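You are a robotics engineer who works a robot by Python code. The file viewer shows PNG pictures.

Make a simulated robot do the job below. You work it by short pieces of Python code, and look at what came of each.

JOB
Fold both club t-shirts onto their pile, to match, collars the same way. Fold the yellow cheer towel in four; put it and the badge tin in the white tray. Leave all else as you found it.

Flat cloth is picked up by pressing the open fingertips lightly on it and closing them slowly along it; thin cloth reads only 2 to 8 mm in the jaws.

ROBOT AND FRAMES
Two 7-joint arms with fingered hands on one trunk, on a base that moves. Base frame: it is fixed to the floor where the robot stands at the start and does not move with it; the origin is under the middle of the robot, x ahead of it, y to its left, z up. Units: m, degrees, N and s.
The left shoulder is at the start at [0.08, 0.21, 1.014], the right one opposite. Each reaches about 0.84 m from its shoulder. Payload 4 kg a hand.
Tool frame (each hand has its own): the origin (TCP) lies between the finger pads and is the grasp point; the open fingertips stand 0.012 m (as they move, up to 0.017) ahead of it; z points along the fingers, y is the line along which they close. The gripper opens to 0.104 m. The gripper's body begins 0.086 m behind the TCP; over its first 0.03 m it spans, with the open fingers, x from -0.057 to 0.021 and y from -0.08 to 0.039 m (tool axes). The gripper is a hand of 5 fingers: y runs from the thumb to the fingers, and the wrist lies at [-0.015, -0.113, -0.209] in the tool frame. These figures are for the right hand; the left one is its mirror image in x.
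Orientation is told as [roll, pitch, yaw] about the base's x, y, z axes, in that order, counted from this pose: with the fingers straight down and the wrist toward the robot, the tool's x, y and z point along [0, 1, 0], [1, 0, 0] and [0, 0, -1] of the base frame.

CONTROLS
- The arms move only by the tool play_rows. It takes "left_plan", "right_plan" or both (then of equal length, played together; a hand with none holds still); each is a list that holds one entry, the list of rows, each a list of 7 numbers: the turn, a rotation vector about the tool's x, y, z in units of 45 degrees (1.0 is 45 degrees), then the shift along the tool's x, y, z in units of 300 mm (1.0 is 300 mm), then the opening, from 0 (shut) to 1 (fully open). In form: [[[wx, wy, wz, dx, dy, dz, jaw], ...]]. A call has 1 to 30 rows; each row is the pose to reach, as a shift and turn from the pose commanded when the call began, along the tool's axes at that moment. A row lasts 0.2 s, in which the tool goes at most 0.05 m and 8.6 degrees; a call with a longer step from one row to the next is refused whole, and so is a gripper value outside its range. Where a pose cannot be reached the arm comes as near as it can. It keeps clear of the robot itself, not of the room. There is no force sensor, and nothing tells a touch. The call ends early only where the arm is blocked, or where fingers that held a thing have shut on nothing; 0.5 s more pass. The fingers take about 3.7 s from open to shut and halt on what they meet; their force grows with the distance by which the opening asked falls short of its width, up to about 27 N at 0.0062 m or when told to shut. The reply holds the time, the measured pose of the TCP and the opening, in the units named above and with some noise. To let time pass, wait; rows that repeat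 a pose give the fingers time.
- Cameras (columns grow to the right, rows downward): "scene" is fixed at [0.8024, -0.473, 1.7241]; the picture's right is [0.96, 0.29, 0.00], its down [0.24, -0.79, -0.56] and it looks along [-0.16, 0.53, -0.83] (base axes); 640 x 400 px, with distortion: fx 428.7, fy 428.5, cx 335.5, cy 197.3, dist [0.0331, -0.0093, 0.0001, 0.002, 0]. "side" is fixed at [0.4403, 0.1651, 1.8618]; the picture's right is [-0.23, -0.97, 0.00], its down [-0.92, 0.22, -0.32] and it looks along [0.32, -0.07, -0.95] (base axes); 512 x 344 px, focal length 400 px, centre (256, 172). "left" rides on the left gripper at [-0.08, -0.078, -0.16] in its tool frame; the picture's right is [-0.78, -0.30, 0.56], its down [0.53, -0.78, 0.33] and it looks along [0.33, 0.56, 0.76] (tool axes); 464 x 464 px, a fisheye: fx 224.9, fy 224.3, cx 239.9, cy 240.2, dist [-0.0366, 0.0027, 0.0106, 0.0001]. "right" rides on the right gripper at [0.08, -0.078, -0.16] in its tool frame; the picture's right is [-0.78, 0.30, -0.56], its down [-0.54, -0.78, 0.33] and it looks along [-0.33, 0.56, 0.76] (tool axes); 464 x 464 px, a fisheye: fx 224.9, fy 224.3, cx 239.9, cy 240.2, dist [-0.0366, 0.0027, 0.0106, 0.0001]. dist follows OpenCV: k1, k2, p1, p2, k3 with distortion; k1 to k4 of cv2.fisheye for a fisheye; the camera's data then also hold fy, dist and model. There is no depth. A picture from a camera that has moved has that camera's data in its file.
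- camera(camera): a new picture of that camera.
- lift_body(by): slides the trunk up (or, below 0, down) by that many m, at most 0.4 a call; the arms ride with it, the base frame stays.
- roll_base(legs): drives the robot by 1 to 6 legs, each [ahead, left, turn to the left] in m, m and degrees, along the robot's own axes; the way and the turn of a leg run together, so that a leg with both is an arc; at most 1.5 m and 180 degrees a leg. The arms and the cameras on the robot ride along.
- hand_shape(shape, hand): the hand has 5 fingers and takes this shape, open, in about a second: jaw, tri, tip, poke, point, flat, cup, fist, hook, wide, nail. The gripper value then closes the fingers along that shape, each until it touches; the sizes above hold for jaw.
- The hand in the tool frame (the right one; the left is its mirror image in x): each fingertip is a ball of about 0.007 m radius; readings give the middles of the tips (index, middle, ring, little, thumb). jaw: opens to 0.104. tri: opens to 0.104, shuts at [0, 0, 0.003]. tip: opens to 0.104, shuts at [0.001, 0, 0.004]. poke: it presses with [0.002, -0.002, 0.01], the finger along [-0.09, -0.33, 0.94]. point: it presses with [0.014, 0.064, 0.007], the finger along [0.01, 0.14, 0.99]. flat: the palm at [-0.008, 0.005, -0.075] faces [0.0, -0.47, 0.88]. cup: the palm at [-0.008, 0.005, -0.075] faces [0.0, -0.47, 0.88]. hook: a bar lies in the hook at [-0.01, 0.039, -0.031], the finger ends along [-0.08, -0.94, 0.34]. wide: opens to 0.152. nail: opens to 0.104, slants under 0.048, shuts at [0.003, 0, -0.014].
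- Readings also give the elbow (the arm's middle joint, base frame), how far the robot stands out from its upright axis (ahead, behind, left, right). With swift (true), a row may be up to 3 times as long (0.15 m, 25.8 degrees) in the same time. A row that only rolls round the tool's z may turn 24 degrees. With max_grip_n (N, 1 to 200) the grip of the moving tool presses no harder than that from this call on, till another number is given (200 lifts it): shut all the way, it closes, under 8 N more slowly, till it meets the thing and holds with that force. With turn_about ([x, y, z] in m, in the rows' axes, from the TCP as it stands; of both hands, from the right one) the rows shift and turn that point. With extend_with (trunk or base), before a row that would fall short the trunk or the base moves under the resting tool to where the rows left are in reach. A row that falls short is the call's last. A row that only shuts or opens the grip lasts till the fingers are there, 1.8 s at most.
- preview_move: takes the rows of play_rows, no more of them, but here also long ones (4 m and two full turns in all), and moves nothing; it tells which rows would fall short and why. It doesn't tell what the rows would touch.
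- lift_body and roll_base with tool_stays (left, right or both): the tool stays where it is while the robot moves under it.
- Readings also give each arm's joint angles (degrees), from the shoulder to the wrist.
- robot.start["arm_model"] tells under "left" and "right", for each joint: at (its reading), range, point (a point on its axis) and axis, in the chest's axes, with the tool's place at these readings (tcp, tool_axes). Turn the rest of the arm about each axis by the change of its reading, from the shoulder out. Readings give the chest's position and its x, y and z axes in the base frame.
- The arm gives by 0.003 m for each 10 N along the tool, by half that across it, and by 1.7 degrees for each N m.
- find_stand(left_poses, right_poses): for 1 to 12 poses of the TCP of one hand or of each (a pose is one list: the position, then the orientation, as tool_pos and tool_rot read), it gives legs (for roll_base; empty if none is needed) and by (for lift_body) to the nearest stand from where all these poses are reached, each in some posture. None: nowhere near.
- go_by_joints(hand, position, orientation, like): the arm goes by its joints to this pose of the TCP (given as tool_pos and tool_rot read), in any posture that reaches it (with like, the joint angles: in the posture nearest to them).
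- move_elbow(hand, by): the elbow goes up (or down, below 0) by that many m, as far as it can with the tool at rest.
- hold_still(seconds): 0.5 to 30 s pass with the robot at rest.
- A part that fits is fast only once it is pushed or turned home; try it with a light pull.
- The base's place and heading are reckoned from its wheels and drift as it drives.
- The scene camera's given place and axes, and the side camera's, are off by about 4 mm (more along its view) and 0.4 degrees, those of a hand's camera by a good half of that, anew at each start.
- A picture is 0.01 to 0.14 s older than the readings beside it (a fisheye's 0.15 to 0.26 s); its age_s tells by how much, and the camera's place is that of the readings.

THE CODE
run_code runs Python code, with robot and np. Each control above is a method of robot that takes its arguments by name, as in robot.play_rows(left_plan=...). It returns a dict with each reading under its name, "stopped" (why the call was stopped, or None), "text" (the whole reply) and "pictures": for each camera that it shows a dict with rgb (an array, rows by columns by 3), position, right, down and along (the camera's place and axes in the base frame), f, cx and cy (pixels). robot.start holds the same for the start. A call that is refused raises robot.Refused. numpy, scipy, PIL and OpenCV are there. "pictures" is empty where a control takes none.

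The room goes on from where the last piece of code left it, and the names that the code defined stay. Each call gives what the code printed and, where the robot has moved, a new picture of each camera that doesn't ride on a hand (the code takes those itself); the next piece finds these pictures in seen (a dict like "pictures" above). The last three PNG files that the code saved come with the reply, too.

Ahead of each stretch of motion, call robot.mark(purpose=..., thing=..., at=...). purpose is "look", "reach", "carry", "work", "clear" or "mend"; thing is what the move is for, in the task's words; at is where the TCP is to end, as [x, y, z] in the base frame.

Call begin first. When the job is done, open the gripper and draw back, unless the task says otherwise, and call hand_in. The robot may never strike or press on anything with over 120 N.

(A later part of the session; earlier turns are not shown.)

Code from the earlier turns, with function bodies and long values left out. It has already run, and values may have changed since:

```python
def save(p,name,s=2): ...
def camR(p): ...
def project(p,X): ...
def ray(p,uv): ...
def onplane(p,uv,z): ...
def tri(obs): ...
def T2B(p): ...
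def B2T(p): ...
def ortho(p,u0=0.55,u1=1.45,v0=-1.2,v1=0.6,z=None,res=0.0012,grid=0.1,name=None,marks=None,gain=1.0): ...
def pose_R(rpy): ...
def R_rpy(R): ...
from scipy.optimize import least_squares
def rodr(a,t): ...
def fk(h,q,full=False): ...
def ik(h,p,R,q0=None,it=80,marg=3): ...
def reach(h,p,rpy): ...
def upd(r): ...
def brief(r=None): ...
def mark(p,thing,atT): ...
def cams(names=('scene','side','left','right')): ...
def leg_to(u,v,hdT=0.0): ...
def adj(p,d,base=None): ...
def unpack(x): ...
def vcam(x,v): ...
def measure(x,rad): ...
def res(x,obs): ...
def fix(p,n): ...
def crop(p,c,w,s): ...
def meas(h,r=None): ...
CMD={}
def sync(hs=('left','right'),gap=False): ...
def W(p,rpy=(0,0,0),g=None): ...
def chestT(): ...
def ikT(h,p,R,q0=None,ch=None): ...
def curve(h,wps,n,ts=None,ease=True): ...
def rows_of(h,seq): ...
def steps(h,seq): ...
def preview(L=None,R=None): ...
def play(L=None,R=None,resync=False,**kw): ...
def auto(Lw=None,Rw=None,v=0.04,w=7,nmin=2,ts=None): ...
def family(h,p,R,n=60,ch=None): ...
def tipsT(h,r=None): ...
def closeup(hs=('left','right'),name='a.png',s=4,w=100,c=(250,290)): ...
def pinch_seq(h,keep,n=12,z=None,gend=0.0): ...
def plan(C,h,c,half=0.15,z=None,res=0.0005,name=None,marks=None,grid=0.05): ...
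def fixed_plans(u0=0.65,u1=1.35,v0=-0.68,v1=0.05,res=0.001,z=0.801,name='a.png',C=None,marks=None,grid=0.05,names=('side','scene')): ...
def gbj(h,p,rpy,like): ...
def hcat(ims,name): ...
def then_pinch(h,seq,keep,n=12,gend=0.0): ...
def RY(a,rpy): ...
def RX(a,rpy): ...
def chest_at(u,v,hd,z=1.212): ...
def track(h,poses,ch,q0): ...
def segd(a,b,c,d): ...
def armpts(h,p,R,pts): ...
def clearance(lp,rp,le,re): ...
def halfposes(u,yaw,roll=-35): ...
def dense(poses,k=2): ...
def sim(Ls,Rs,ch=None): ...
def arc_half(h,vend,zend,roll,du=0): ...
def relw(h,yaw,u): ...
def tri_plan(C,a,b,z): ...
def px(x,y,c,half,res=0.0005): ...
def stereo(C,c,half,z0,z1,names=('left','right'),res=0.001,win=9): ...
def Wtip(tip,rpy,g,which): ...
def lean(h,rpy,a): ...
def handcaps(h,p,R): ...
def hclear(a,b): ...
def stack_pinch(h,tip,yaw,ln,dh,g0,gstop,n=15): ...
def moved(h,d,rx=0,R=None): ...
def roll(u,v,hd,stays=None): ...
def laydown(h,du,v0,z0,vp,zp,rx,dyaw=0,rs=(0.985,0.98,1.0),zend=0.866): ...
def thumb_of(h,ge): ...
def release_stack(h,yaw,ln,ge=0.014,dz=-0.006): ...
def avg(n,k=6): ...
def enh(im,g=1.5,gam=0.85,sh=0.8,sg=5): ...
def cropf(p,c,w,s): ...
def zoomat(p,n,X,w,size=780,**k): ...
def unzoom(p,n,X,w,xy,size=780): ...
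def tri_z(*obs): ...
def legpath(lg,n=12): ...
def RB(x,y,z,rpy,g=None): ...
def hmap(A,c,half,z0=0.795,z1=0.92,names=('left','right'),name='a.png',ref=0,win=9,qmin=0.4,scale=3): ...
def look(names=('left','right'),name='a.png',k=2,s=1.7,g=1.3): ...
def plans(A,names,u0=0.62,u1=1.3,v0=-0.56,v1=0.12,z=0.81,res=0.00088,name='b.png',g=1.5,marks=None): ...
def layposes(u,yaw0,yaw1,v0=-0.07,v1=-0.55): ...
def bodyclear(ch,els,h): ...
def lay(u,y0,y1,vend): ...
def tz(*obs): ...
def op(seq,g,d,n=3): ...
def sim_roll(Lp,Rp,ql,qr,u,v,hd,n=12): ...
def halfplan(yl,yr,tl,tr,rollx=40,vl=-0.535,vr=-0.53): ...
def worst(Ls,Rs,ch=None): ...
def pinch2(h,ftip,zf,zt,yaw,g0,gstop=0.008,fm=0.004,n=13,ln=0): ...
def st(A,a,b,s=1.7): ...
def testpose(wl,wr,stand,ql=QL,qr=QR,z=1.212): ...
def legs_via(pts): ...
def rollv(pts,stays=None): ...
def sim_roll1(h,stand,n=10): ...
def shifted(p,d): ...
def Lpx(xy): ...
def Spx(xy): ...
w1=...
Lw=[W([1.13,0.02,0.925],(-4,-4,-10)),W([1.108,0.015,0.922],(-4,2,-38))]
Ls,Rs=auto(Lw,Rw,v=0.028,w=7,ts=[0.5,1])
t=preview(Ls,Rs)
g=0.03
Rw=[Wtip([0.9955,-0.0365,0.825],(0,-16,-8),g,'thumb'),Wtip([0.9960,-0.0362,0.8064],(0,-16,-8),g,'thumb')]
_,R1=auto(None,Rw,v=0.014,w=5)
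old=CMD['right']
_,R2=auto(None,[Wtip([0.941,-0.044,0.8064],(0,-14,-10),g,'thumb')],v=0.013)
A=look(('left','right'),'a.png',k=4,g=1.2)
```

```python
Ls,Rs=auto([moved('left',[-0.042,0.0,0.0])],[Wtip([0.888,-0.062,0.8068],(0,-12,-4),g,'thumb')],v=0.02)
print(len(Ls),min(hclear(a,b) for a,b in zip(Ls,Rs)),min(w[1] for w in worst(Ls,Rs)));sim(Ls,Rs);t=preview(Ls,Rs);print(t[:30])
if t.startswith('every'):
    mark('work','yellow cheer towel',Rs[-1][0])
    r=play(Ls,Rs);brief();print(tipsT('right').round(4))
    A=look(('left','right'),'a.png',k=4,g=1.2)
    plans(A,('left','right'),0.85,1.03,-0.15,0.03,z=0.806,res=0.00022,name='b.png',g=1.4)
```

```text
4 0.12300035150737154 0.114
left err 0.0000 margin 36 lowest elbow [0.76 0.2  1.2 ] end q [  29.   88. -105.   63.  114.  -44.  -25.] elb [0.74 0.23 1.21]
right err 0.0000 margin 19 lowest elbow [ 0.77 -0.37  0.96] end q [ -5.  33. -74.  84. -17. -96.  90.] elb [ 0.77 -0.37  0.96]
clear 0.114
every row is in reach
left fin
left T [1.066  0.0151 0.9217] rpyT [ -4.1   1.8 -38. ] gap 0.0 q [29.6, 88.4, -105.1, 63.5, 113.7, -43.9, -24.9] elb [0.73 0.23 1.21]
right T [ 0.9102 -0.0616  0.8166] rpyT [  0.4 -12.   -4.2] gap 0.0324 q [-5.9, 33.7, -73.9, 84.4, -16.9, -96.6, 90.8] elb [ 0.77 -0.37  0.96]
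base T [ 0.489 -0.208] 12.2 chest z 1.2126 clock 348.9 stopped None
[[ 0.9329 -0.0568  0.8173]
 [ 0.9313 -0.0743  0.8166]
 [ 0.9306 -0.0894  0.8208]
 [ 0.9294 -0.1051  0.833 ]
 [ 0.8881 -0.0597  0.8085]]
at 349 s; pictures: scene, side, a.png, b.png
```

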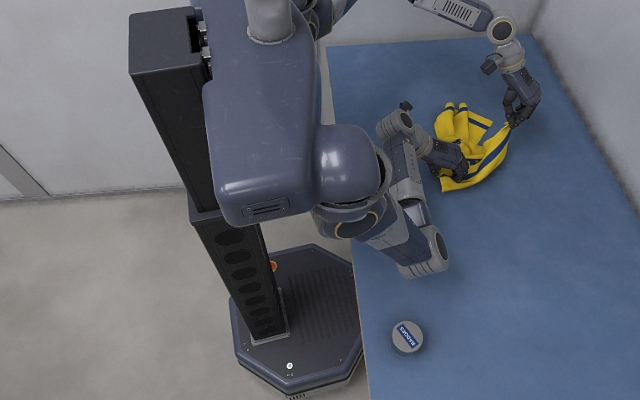

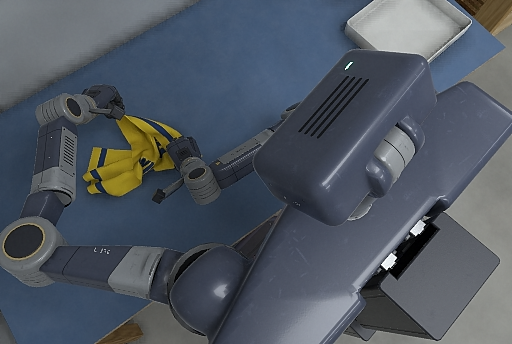

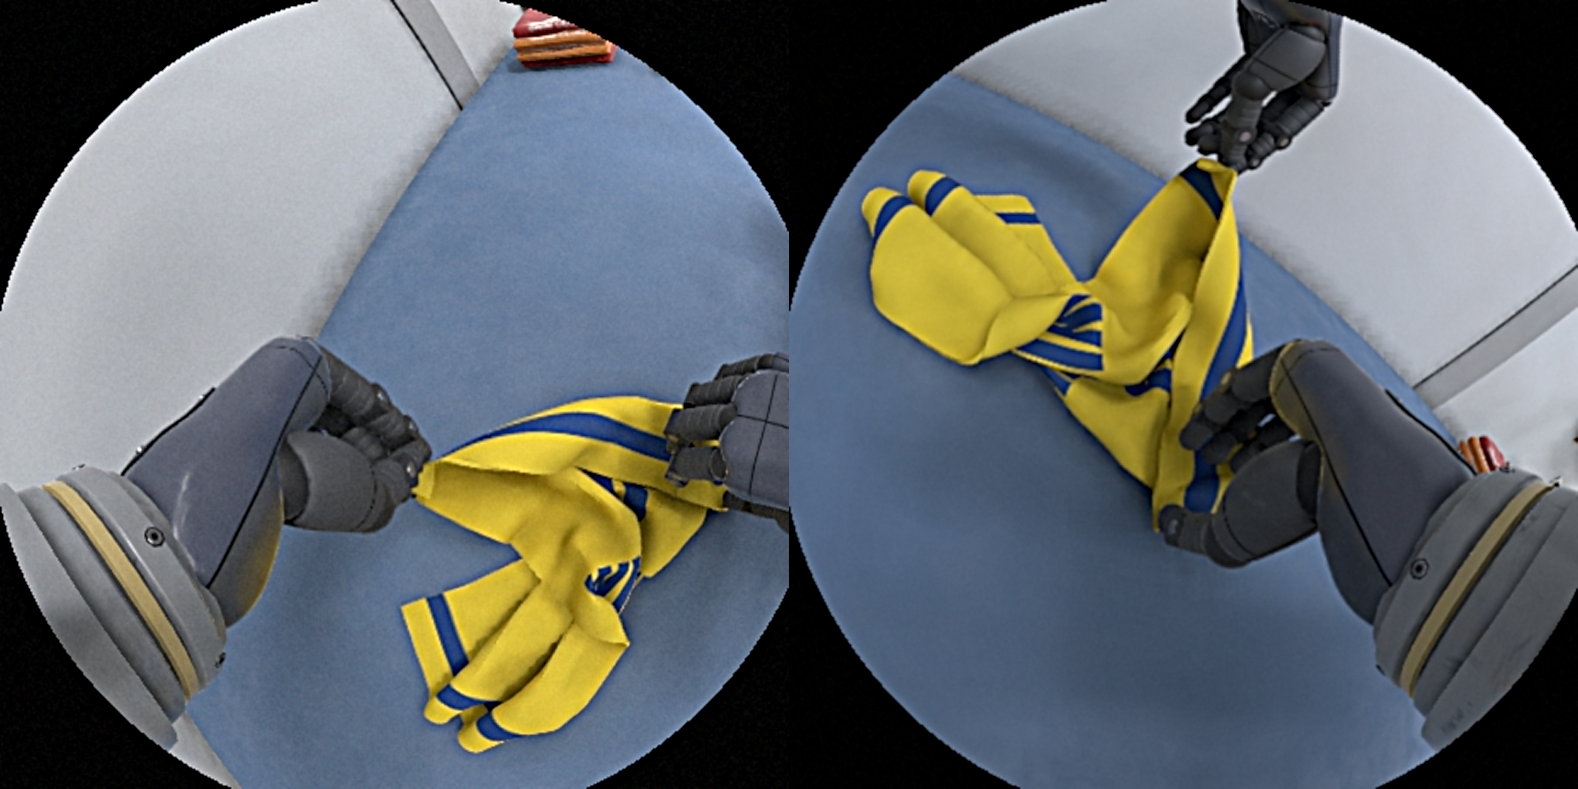

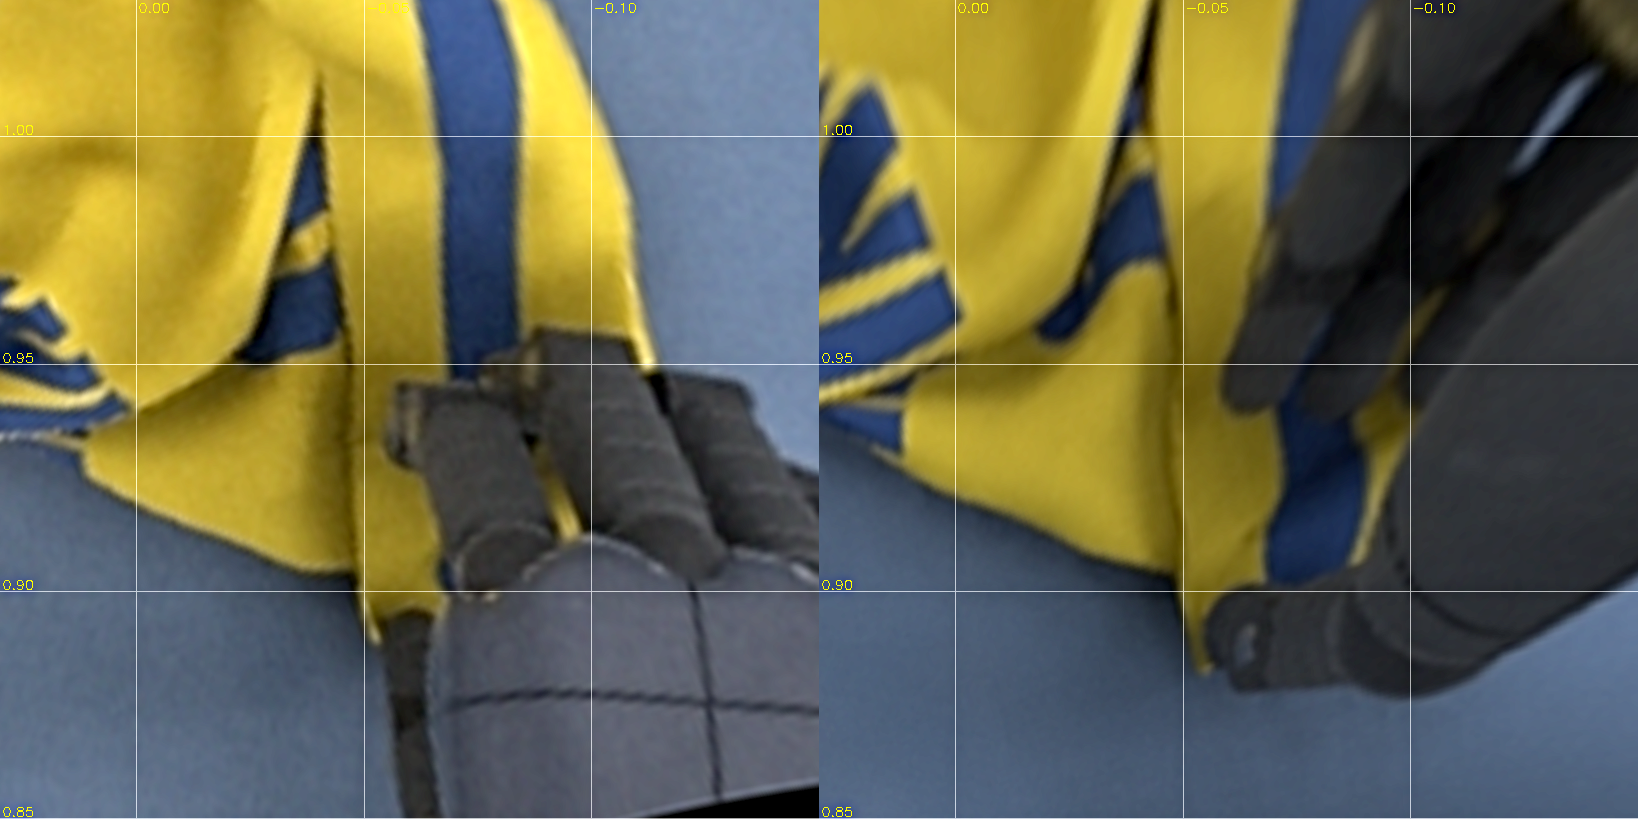

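```python
yr=-6;g0=0.020;y=pose_R((0,0,yr))[:,1];th=np.array([0.888,-0.0615]);ft=th+y[:2]*(g0+0.016)
sq=pinch2('right',ft,0.8098,0.8060,yr,g0,gstop=0.005,fm=0.002,n=8)
pre=[Wtip([0.888,-0.0618,0.8066],(0,-14,-5),0.026,'thumb'),Wtip([0.888,-0.0616,0.8064],(0,-14,-6),0.020,'thumb'),Wtip([0.888,-0.0615,0.8062],(0,-11,-6),0.020,'thumb'),sq[0]]
Rs=pre+sq[1:]
print(preview(None,Rs)[:30])
mark('reach','yellow cheer towel',Rs[-1][0])
r=play(None,Rs);brief();print(tipsT('right').round(4));pr_=CMD['right'][0]
A={n:avg(n,5) for n in ('left','right')}
hcat([zoomat(A['right'],'right',pr_,50,size=780,g=1.8),zoomat(A['left'],'left',pr_,35,size=780,g=1.6)],'a.png')
```

```text
every row is in reach
right fi
left T [1.0655 0.0149 0.9218] rpyT [ -4.2   1.8 -38. ] gap 0.0 q [29.6, 88.4, -105.0, 63.5, 113.8, -44.0, -25.0] elb [0.73 0.23 1.21]
right T [ 0.9106 -0.0629  0.8124] rpyT [  0.1 -13.1  -6.2] gap 0.0011 q [-7.8, 33.4, -73.0, 82.5, -18.5, -97.7, 92.8] elb [ 0.77 -0.36  0.96]
base T [ 0.489 -0.208] 12.2 chest z 1.2127 clock 352.5 stopped None
[[ 0.9138 -0.0573  0.8111]
 [ 0.9171 -0.0753  0.8108]
 [ 0.9114 -0.0903  0.8134]
 [ 0.9075 -0.1058  0.8247]
 [ 0.9155 -0.0641  0.8172]]
at 353 s; pictures: scene, side, a.png
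```

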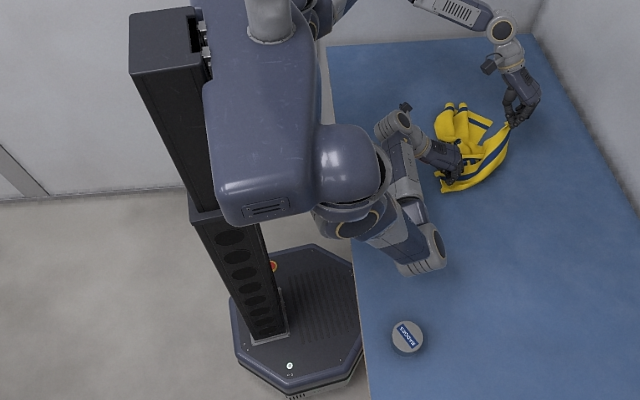

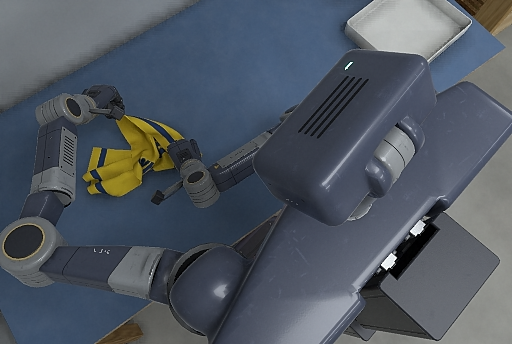

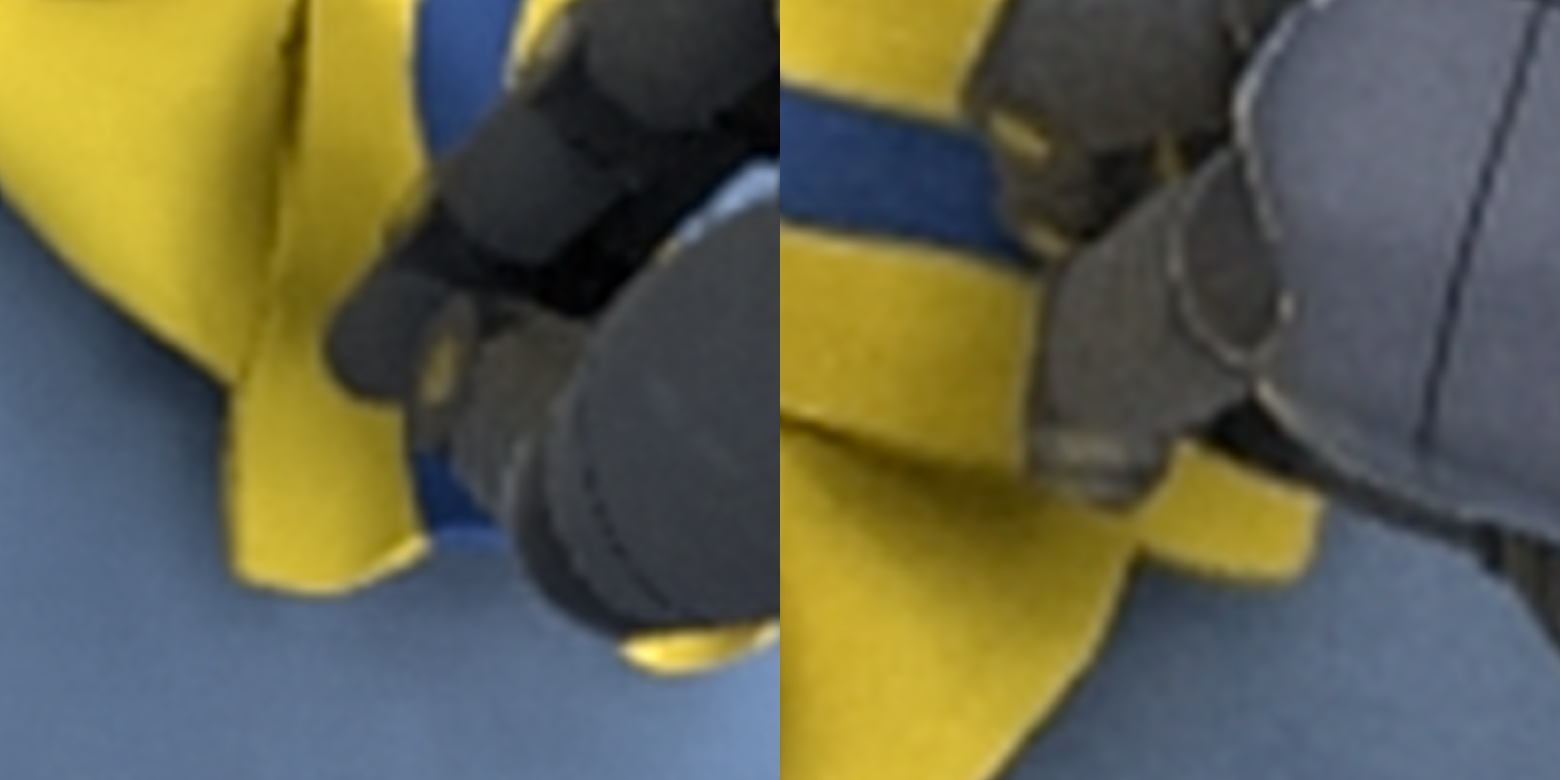

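```python
for nm,a,b in [('tip',(525,572),(238,577)),('lower edge at flap',(358,548),(232,385)),('tip2',(537,500),(330,594))]:
    print(nm,tri_z((A['left'],'left',pr_,35,a),(A['right'],'right',pr_,50,b)))
plans(A,('left','right'),0.85,1.0,-0.15,0.0,z=0.808,res=0.0002,name='b.png',g=1.5)
```

```text
tip (array([ 0.885, -0.053,  0.803]), array([0.2, 0.3]))
lower edge at flap (array([ 0.907, -0.048,  0.805]), array([0.3, 0.4]))
tip2 (array([ 0.887, -0.061,  0.806]), array([1. , 1.5]))
at 353 s; pictures: b.png
```

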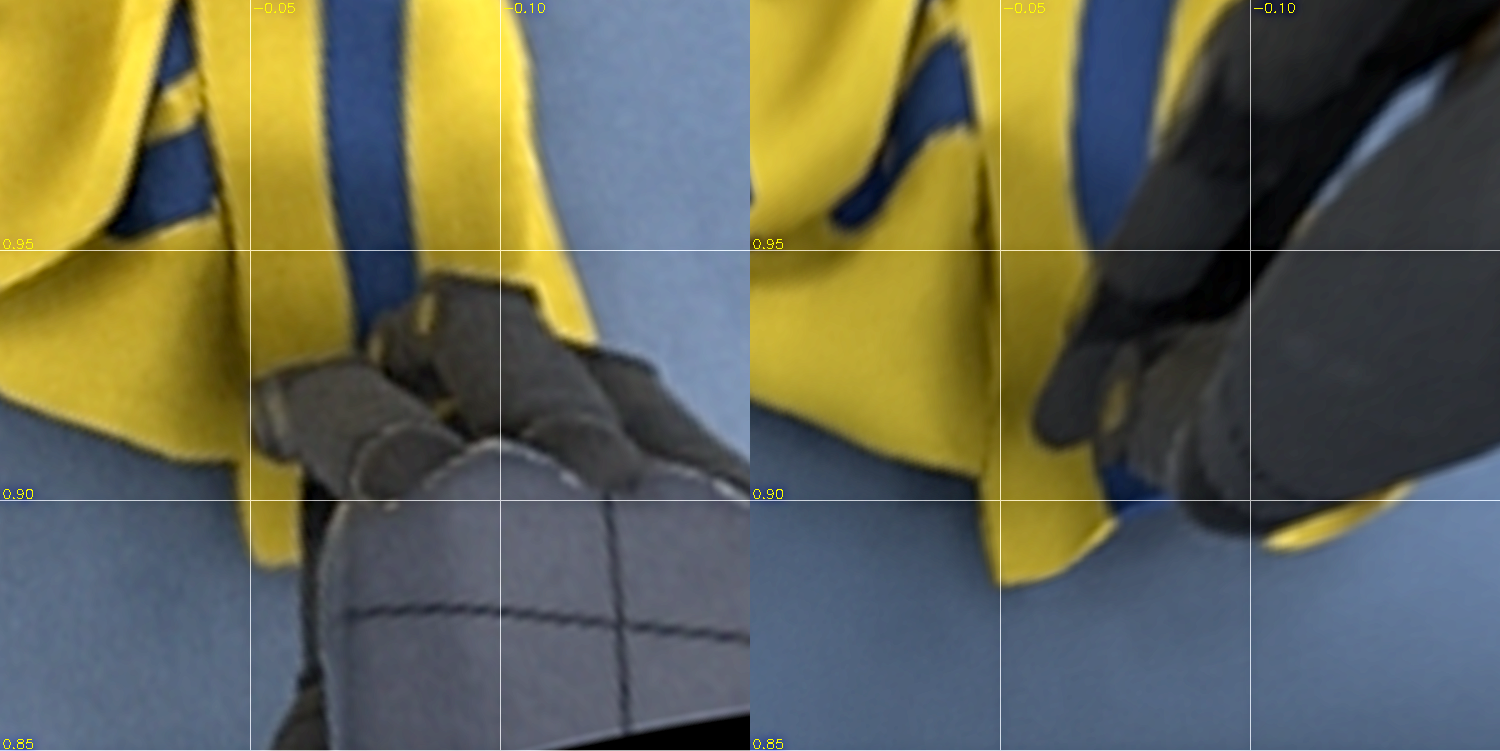

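```python
def two_tip(h,pt,pi,ln):
    """pose with the thumb tip at pt and the index tip at pi; ln>0 leans so that the other fingers rise"""
    sx=1 if h=='right' else -1;pt=np.array(pt,float);pi=np.array(pi,float);D=pi-pt
    d=np.sqrt(D@D-0.006**2-0.001**2);g=d-0.016;a=np.array([0.006*sx,d,0.001])
    def f(x): return lean(h,(0,x[0],x[1]),-ln)@a-D
    s=least_squares(f,[0,np.degrees(np.arctan2(D[1],D[0]))]).x
    return Wtip(pt,lean(h,(0,s[0],s[1]),-ln),g,'thumb')
def tips_of(h,w):
    sx=1 if h=='right' else -1;g=max(w[2],0.0)
    return np.array([w[0]+w[1]@np.array([x*sx,y,z]) for x,y,z in ((0.006,g/2+0.008,0.004),(-0.011,g/2+0.008,0.004),(-0.028,g/2+0.009,0),(0,-g/2-0.008,0.003))]).round(4)
PI=[0.931,-0.027,0.8066]
a=two_tip('right',[0.891,-0.059,0.8064],PI,15);b=two_tip('right',[0.848,-0.056,0.8064],PI,15)
print(a[2],b[2],R_rpy(a[1]),R_rpy(b[1]));print(tips_of('right',a));print(tips_of('right',b))
p,R,_=CMD['right']
R1=auto(None,[W(p+[0,0.002,0.016],R,0.012),W(a[0]+[0,0,0.016],a[1],a[2]),a],v=0.014,w=7,ts=[0.2,0.78,1])[1]
n=8;R2=[two_tip('right',np.array([0.891,-0.059,0.8064])*(1-i/n)+np.array([0.848,-0.056,0.8064])*i/n,PI,15) for i in range(1,n+1)]
p,R,g_=CMD['left'];L2=[(p+np.array([-0.040,0,-0.004])*i/n,R,g_) for i in range(1,n+1)]
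La=[CMD['left']]*len(R1)+L2;Ra=R1+R2
print(len(Ra),min(hclear(x,y) for x,y in zip(La,Ra)),min(w[1] for w in worst(La,Ra)));sim(La,Ra);t=preview(La,Ra);print(t[:200]);print([round(x[2],4) for x in Ra])
```

```text
0.03486295311914167 0.07170997662751948 [-15.          -3.06011061  32.45477986] [-15.          -1.77200447  15.65137881]
[[ 0.931  -0.027   0.8066]
 [ 0.9396 -0.041   0.811 ]
 [ 0.9483 -0.0537  0.8193]
 [ 0.891  -0.059   0.8064]]
[[ 0.931  -0.027   0.8066]
 [ 0.9353 -0.0428  0.811 ]
 [ 0.9402 -0.0575  0.8193]
 [ 0.848  -0.056   0.8064]]
21 0.08636034373713006 0.077
left err 0.0002 margin 33 lowest elbow [0.74 0.23 1.21] end q [  35.   91. -108.   74.  111.  -40.  -19.] elb [0.71 0.25 1.22]
right err 0.0003 margin 16 lowest elbow [ 0.77 -0.36  0.96] end q [-12.  41. -73.  79.  -2. -96.  70.] elb [ 0.8  -0.34  0.98]
clear 0.077
every row is in reach
left fingertips at the last pose, as now bent (base frame): [[0.953, 0.398, 0.912], [0.942, 0.417, 0.918], [0.949, 0.434, 0.916], [0.955, 0.447, 0.927], [0.948, 0.403, 0.921]]
ri
[np.float64(0.0026), np.float64(0.0063), np.float64(0.0107), np.float64(0.0145), np.float64(0.0181), np.float64(0.0219), np.float64(0.0258), np.float64(0.0296), np.float64(0.0332), np.float64(0.0349), np.float64(0.0349), np.float64(0.0349), np.float64(0.0349), np.float64(0.039), np.float64(0.0433), np.float64(0.0478), np.float64(0.0524), np.float64(0.0571), np.float64(0.0619), np.float64(0.0668), np.float64(0.0717)]
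at 353 s; pictures: scene, side
```

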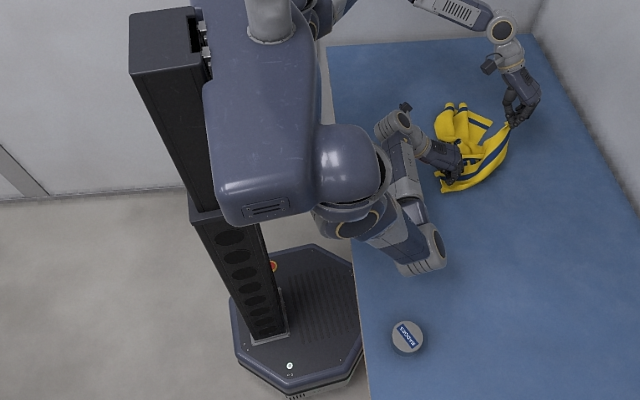

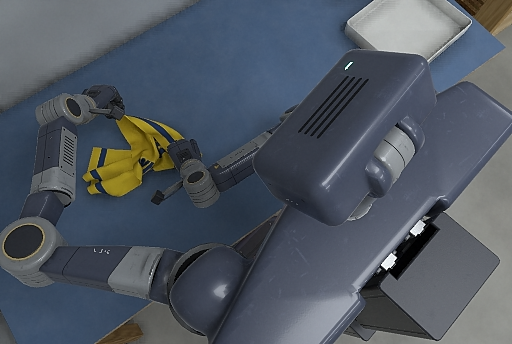

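```python
def gapfix(seq):
    """no small steps of the opening under 12 mm"""
    out=[];
    for i,(p,R,g) in enumerate(seq): out.append((p,R,0.0 if g<0.005 else max(g,0.013)))
    return out
a=two_tip('right',[0.891,-0.059,0.8064],PI,18)
p,R,_=CMD['right']
R1=gapfix(auto(None,[W(p+[0,0.002,0.016],R,0.012),W(a[0]+[0,0,0.016],a[1],a[2]),a],v=0.014,w=7,ts=[0.2,0.78,1])[1])
R2=[two_tip('right',np.array([0.891,-0.059,0.8064])*(1-i/n)+np.array([0.848,-0.056,0.8064])*i/n,PI,18) for i in range(1,n+1)]
La=[CMD['left']]*len(R1)+L2;Ra=R1+R2
mark('mend','yellow cheer towel',Ra[-1][0])
r=play(La,Ra);brief();print(tipsT('right').round(4))
A=look(('left','right'),'a.png',k=4,g=1.2)
plans(A,('left','right'),0.81,0.99,-0.15,0.03,z=0.805,res=0.00022,name='b.png',g=1.4)
```

```text
left T [1.0252 0.0148 0.9179] rpyT [ -4.2   1.8 -38.2] gap 0.0 q [35.5, 91.2, -109.1, 75.1, 112.2, -38.8, -19.8] elb [0.71 0.25 1.23]
right T [ 0.8893 -0.042   0.8127] rpyT [-18.1  -1.8  15.9] gap 0.0713 q [-14.9, 42.4, -71.9, 76.8, -2.2, -98.5, 68.9] elb [ 0.8  -0.32  0.99]
base T [ 0.489 -0.208] 12.2 chest z 1.2128 clock 357.5 stopped None
[[ 0.9284 -0.0266  0.807 ]
 [ 0.9287 -0.0439  0.8128]
 [ 0.9342 -0.0568  0.821 ]
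 [ 0.9353 -0.0666  0.8386]
 [ 0.8504 -0.0549  0.8085]]
at 358 s; pictures: scene, side, a.png, b.png
```

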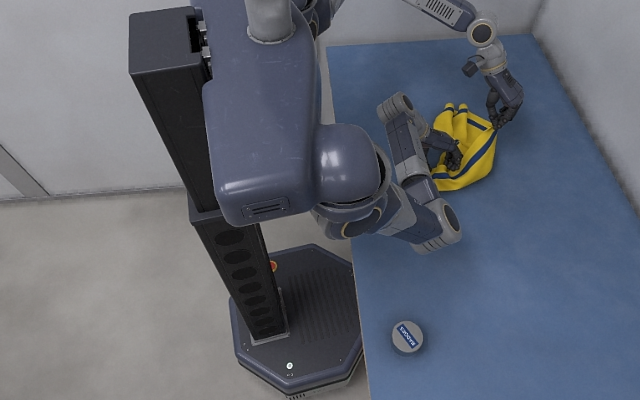

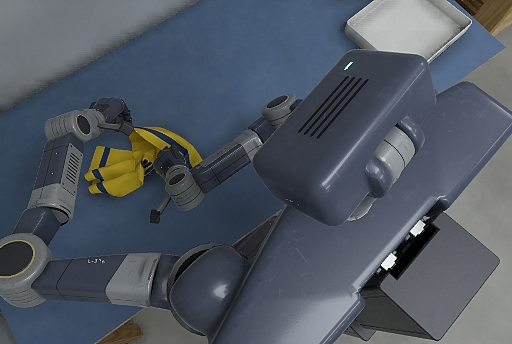

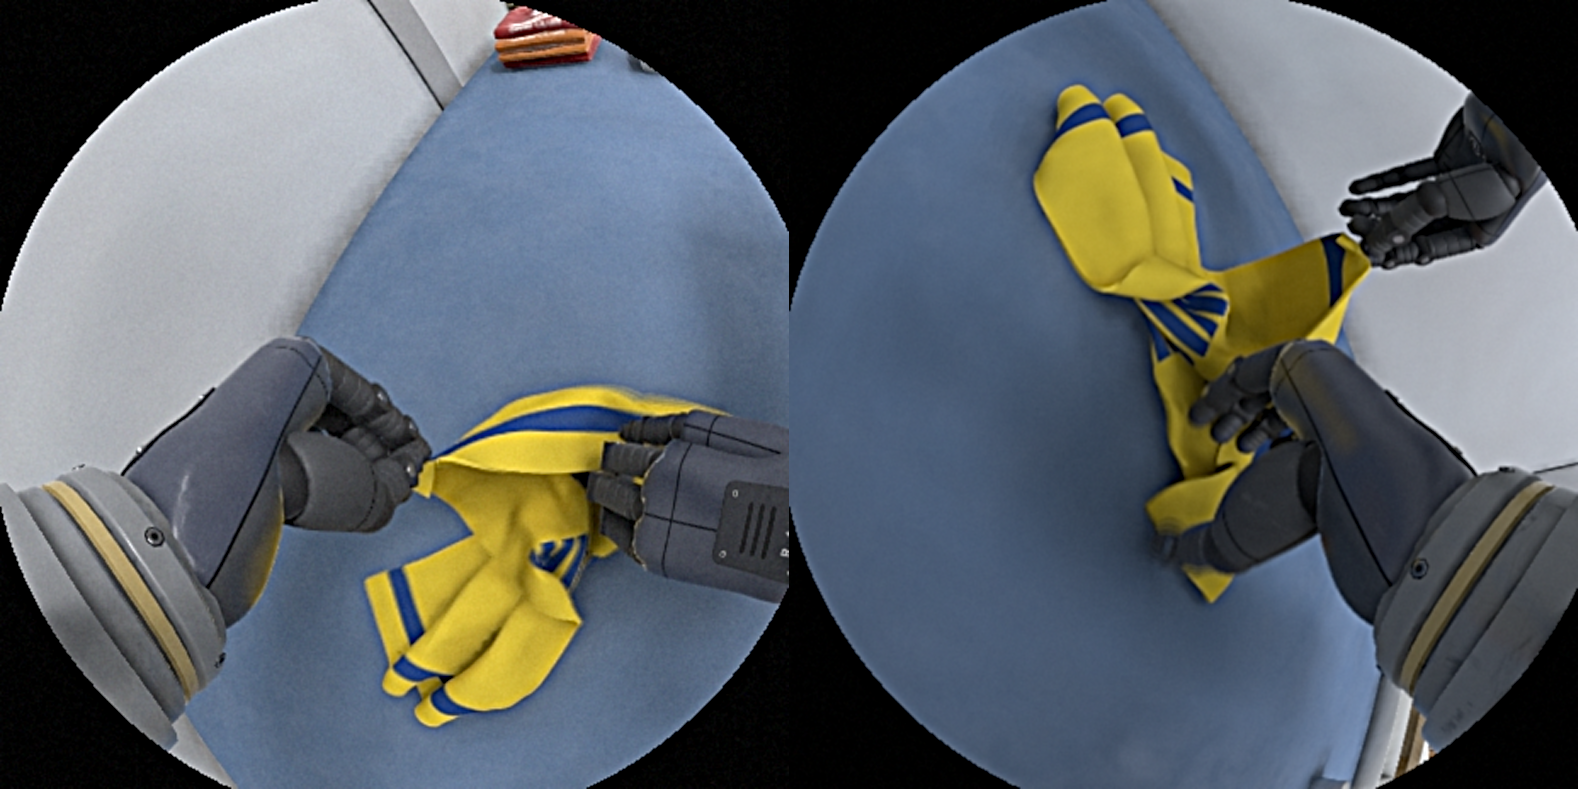

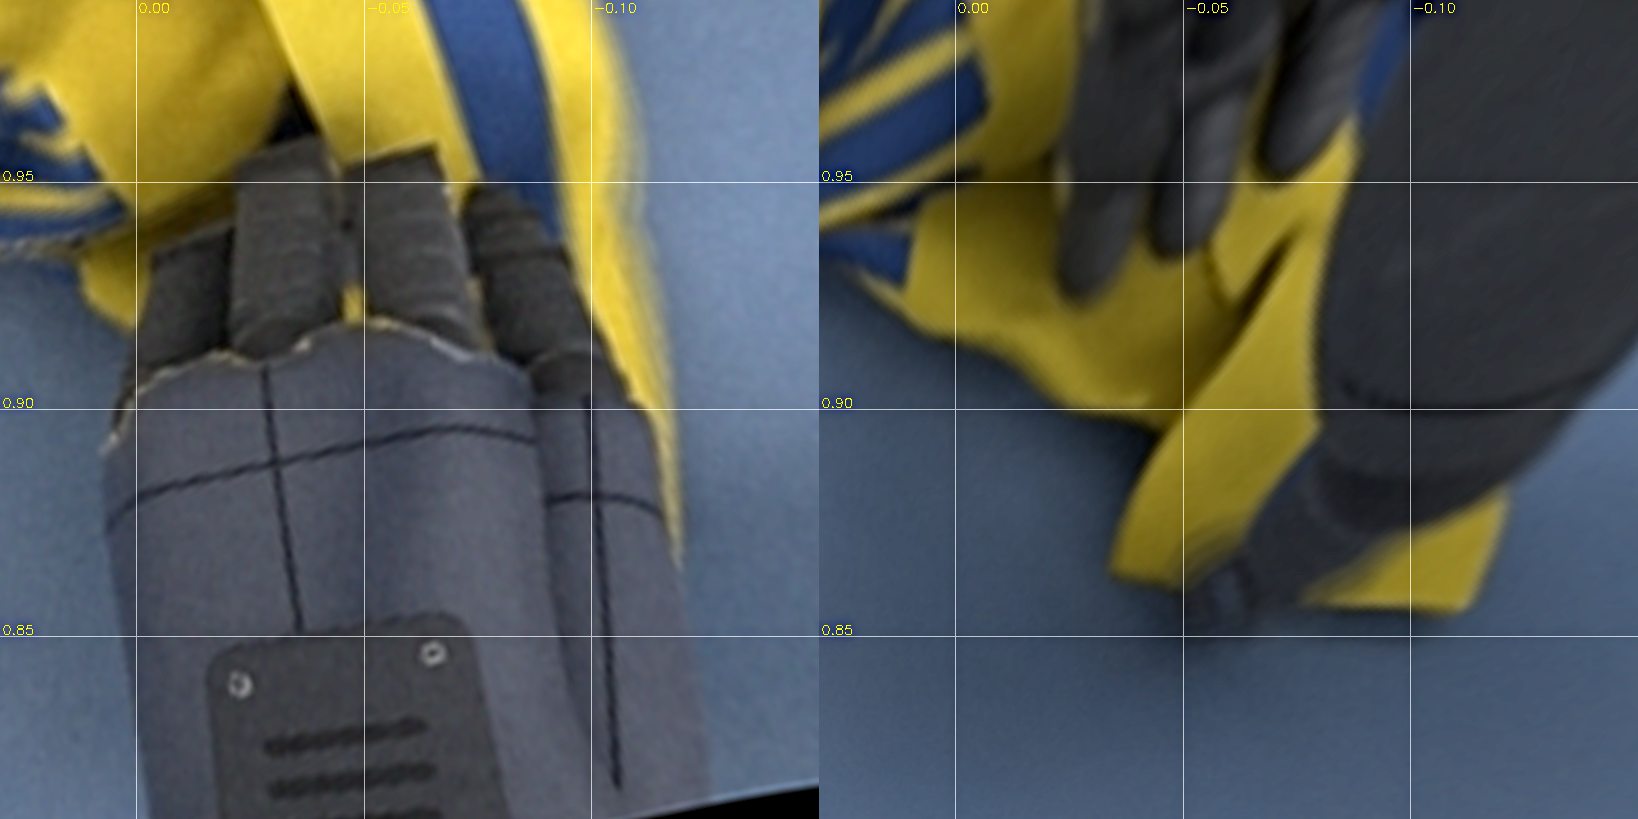

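```python
A={n:avg(n,6) for n in ('left','right','scene','side')}
X=[0.885,-0.055,0.81]
hcat([zoomat(A['right'],'right',X,75,size=780,g=1.7),zoomat(A['scene'],'scene',[0.9,-0.08,0.81],35,size=780,g=1.4)],'a.png')
hcat([enh(plan(A,'right',(0.90,-0.06),half=0.08,z=0.805,res=0.0002,grid=0.02),g=1.6),enh(ortho(shifted(fix(A['scene'],'scene'),[-0.004,0.018,0]),u0=0.82,u1=0.98,v0=-0.14,v1=0.02,z=0.805,res=0.0002,grid=0.02),g=1.4)],'b.png')
```

```text
at 359 s; pictures: a.png, b.png
```

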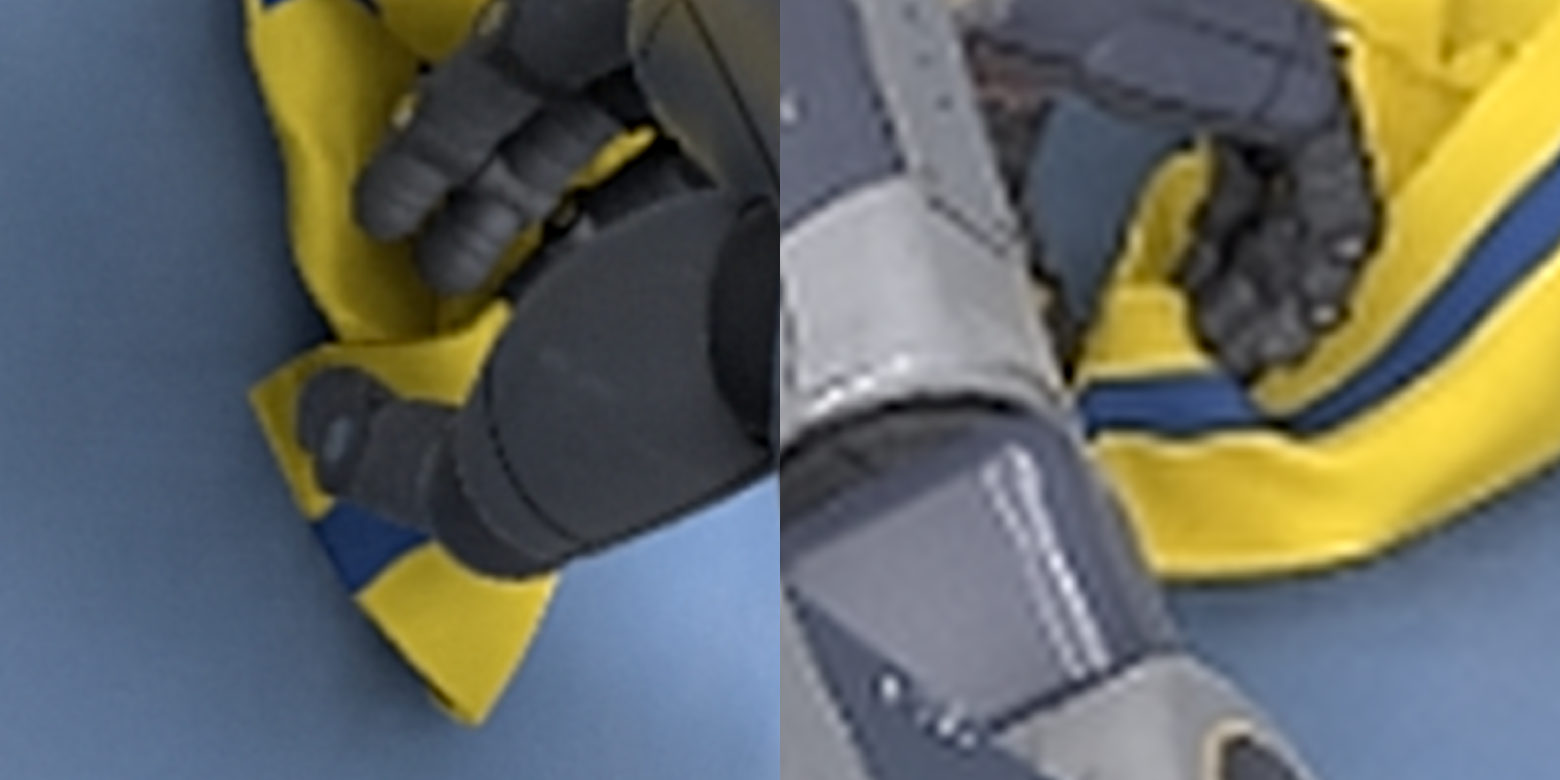

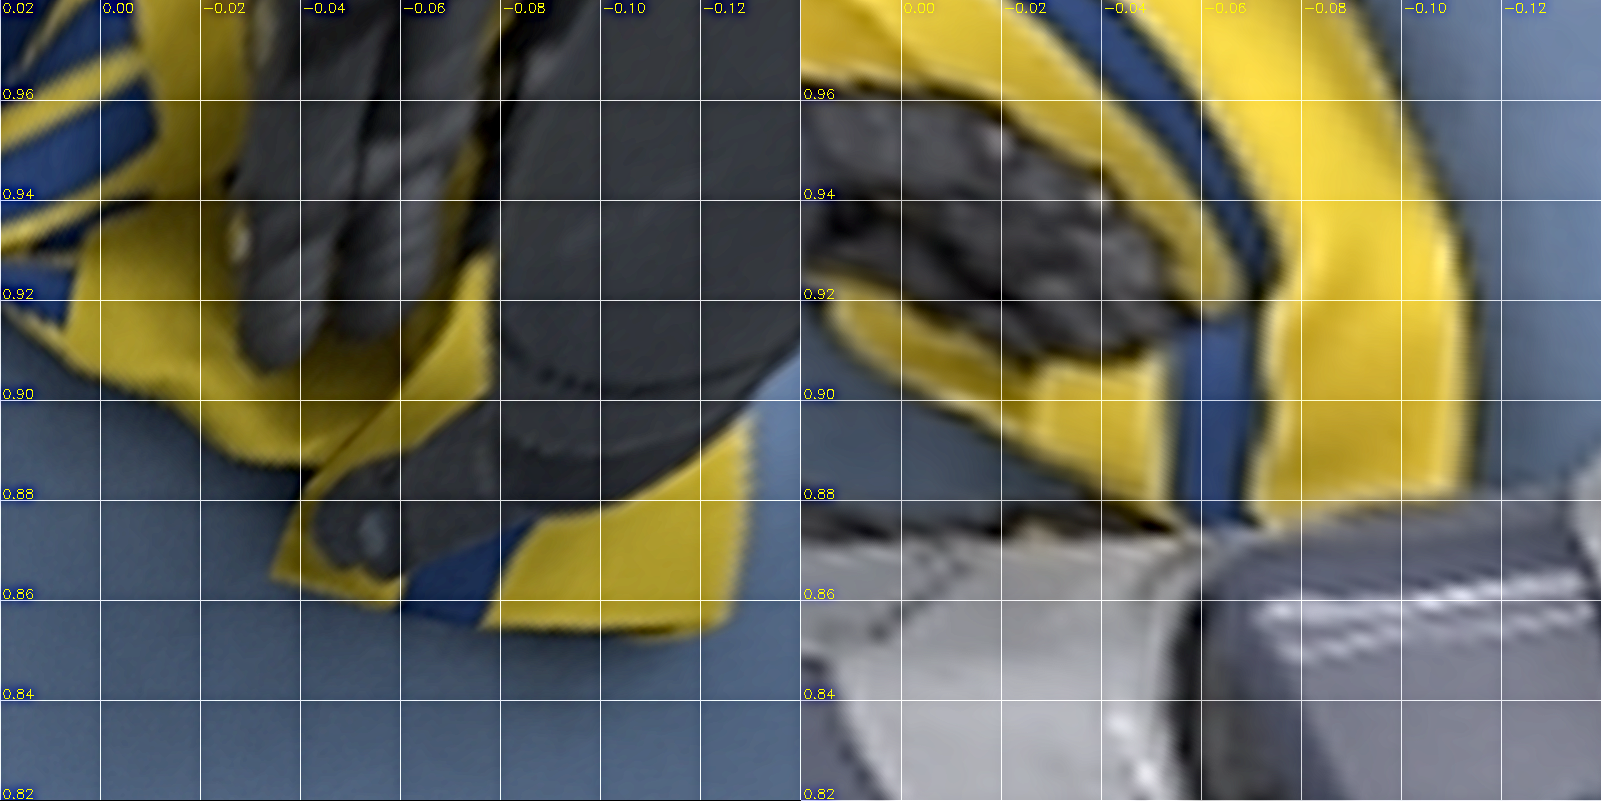

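```python
rr=robot.camera(camera='right');print([k for k in rr.keys()])
t=preview(None,[CMD['right']]);print(t)
import re as _re
m=_re.search(r'right fingertips[^\[]*(\[\[.*?\]\])',t);print(B2T(np.array(eval(m.group(1)))).round(3))
print(B2T(rr['pictures']['right']['position']))
```

```text
['stopped', 'text', 'taken', 'pictures']
every row is in reach
right fingertips at the last pose, as now bent (base frame): [[0.851, 0.318, 0.806], [0.859, 0.303, 0.811], [0.866, 0.289, 0.819], [0.873, 0.282, 0.836], [0.823, 0.289, 0.809]]
[[ 0.908 -0.033  0.806]
 [ 0.91  -0.05   0.811]
 [ 0.911 -0.065  0.819]
 [ 0.914 -0.074  0.836]
 [ 0.871 -0.049  0.809]]
[0.77521731 0.0556684  0.9375    ]
at 359 s; pictures: scene, side
```

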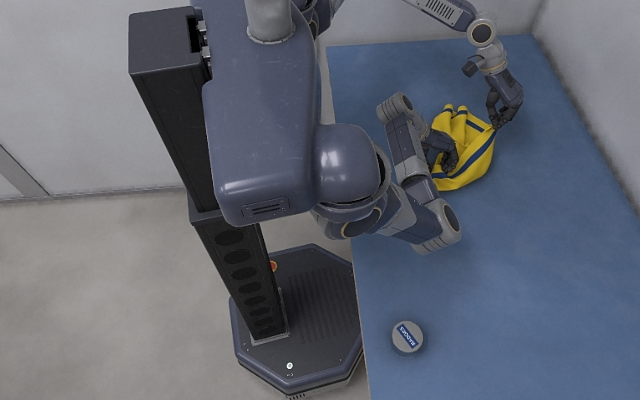

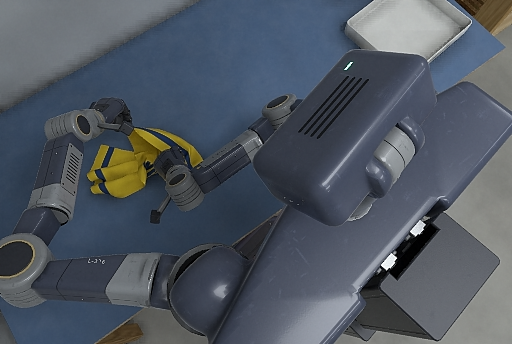

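```python
print(r['text'][-600:])
r=upd(robot.hold_still(seconds=0.5));brief();print(tipsT('right').round(4),tipsT('left').round(4));print(r['text'][-400:])
A={n:avg(n,4) for n in ('left','right')}
hcat([zoomat(A['right'],'right',X,75,size=780,g=1.7),zoomat(A['left'],'left',[0.92,-0.05,0.83],75,size=780,g=1.4)],'a.png')
```

```text
54], [-0.0117, 0.0374, 0.005], [-0.0274, 0.0394, 0.0015], [-0.0421, 0.0383, -0.0122], [-0.0007, -0.041, 0.0033]]
right_joint angles: [-14.9, 42.4, -71.9, 76.8, -2.2, -98.5, 68.9]
right_elbow: [0.859, 0.005, 0.987]
left joints allow a turn about the tool's z of: [80.0, -10.0]
right joints allow a turn about the tool's z of: [80.0, -140.0]
trunk travel left (down, up): [-0.588, 0.252]
robot x, y, heading: [0.5311, -0.0044, 34.7]
stands out: [0.64, 0.27, 0.47, 0.29]
chest position: [0.5331, -0.0028, 1.2128]
chest axes: [[0.8228, 0.5683, -0.0025], [-0.5683, 0.8228, -0.0009], [0.0015, 0.0022, 1.0]]
left T [1.0253 0.0151 0.918 ] rpyT [ -4.2   1.8 -38. ] gap 0.0 q [35.5, 91.2, -109.0, 75.1, 112.2, -38.9, -19.8] elb [0.71 0.25 1.23]
right T [ 0.8899 -0.0422  0.8127] rpyT [-18.1  -2.1  15.9] gap 0.0235 q [-14.8, 42.4, -72.0, 76.9, -2.6, -98.5, 69.2] elb [ 0.8  -0.32  0.99]
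base T [ 0.489 -0.208] 12.2 chest z 1.2128 clock 359.4 stopped None
[[ 0.9066 -0.0324  0.8089]
 [ 0.9075 -0.0491  0.8138]
 [ 0.9092 -0.064   0.8206]
 [ 0.9139 -0.0752  0.8383]
 [ 0.8705 -0.0479  0.8086]] [[1.0321 0.0026 0.9124]
 [1.0288 0.0252 0.9183]
 [1.0424 0.0371 0.9169]
 [1.0541 0.0476 0.9264]
 [1.0297 0.0091 0.9204]]
, -0.0119], [0.0008, -0.0203, 0.0033]]
right_joint angles: [-14.8, 42.4, -72.0, 76.9, -2.6, -98.5, 69.2]
right_elbow: [0.859, 0.005, 0.987]
trunk travel left (down, up): [-0.588, 0.252]
robot x, y, heading: [0.5311, -0.0044, 34.7]
stands out: [0.64, 0.27, 0.47, 0.29]
chest position: [0.5332, -0.0028, 1.2128]
chest axes: [[0.8228, 0.5683, -0.0026], [-0.5683, 0.8229, -0.0009], [0.0016, 0.0022, 1.0]]
at 359 s; pictures: scene, side, a.png
```

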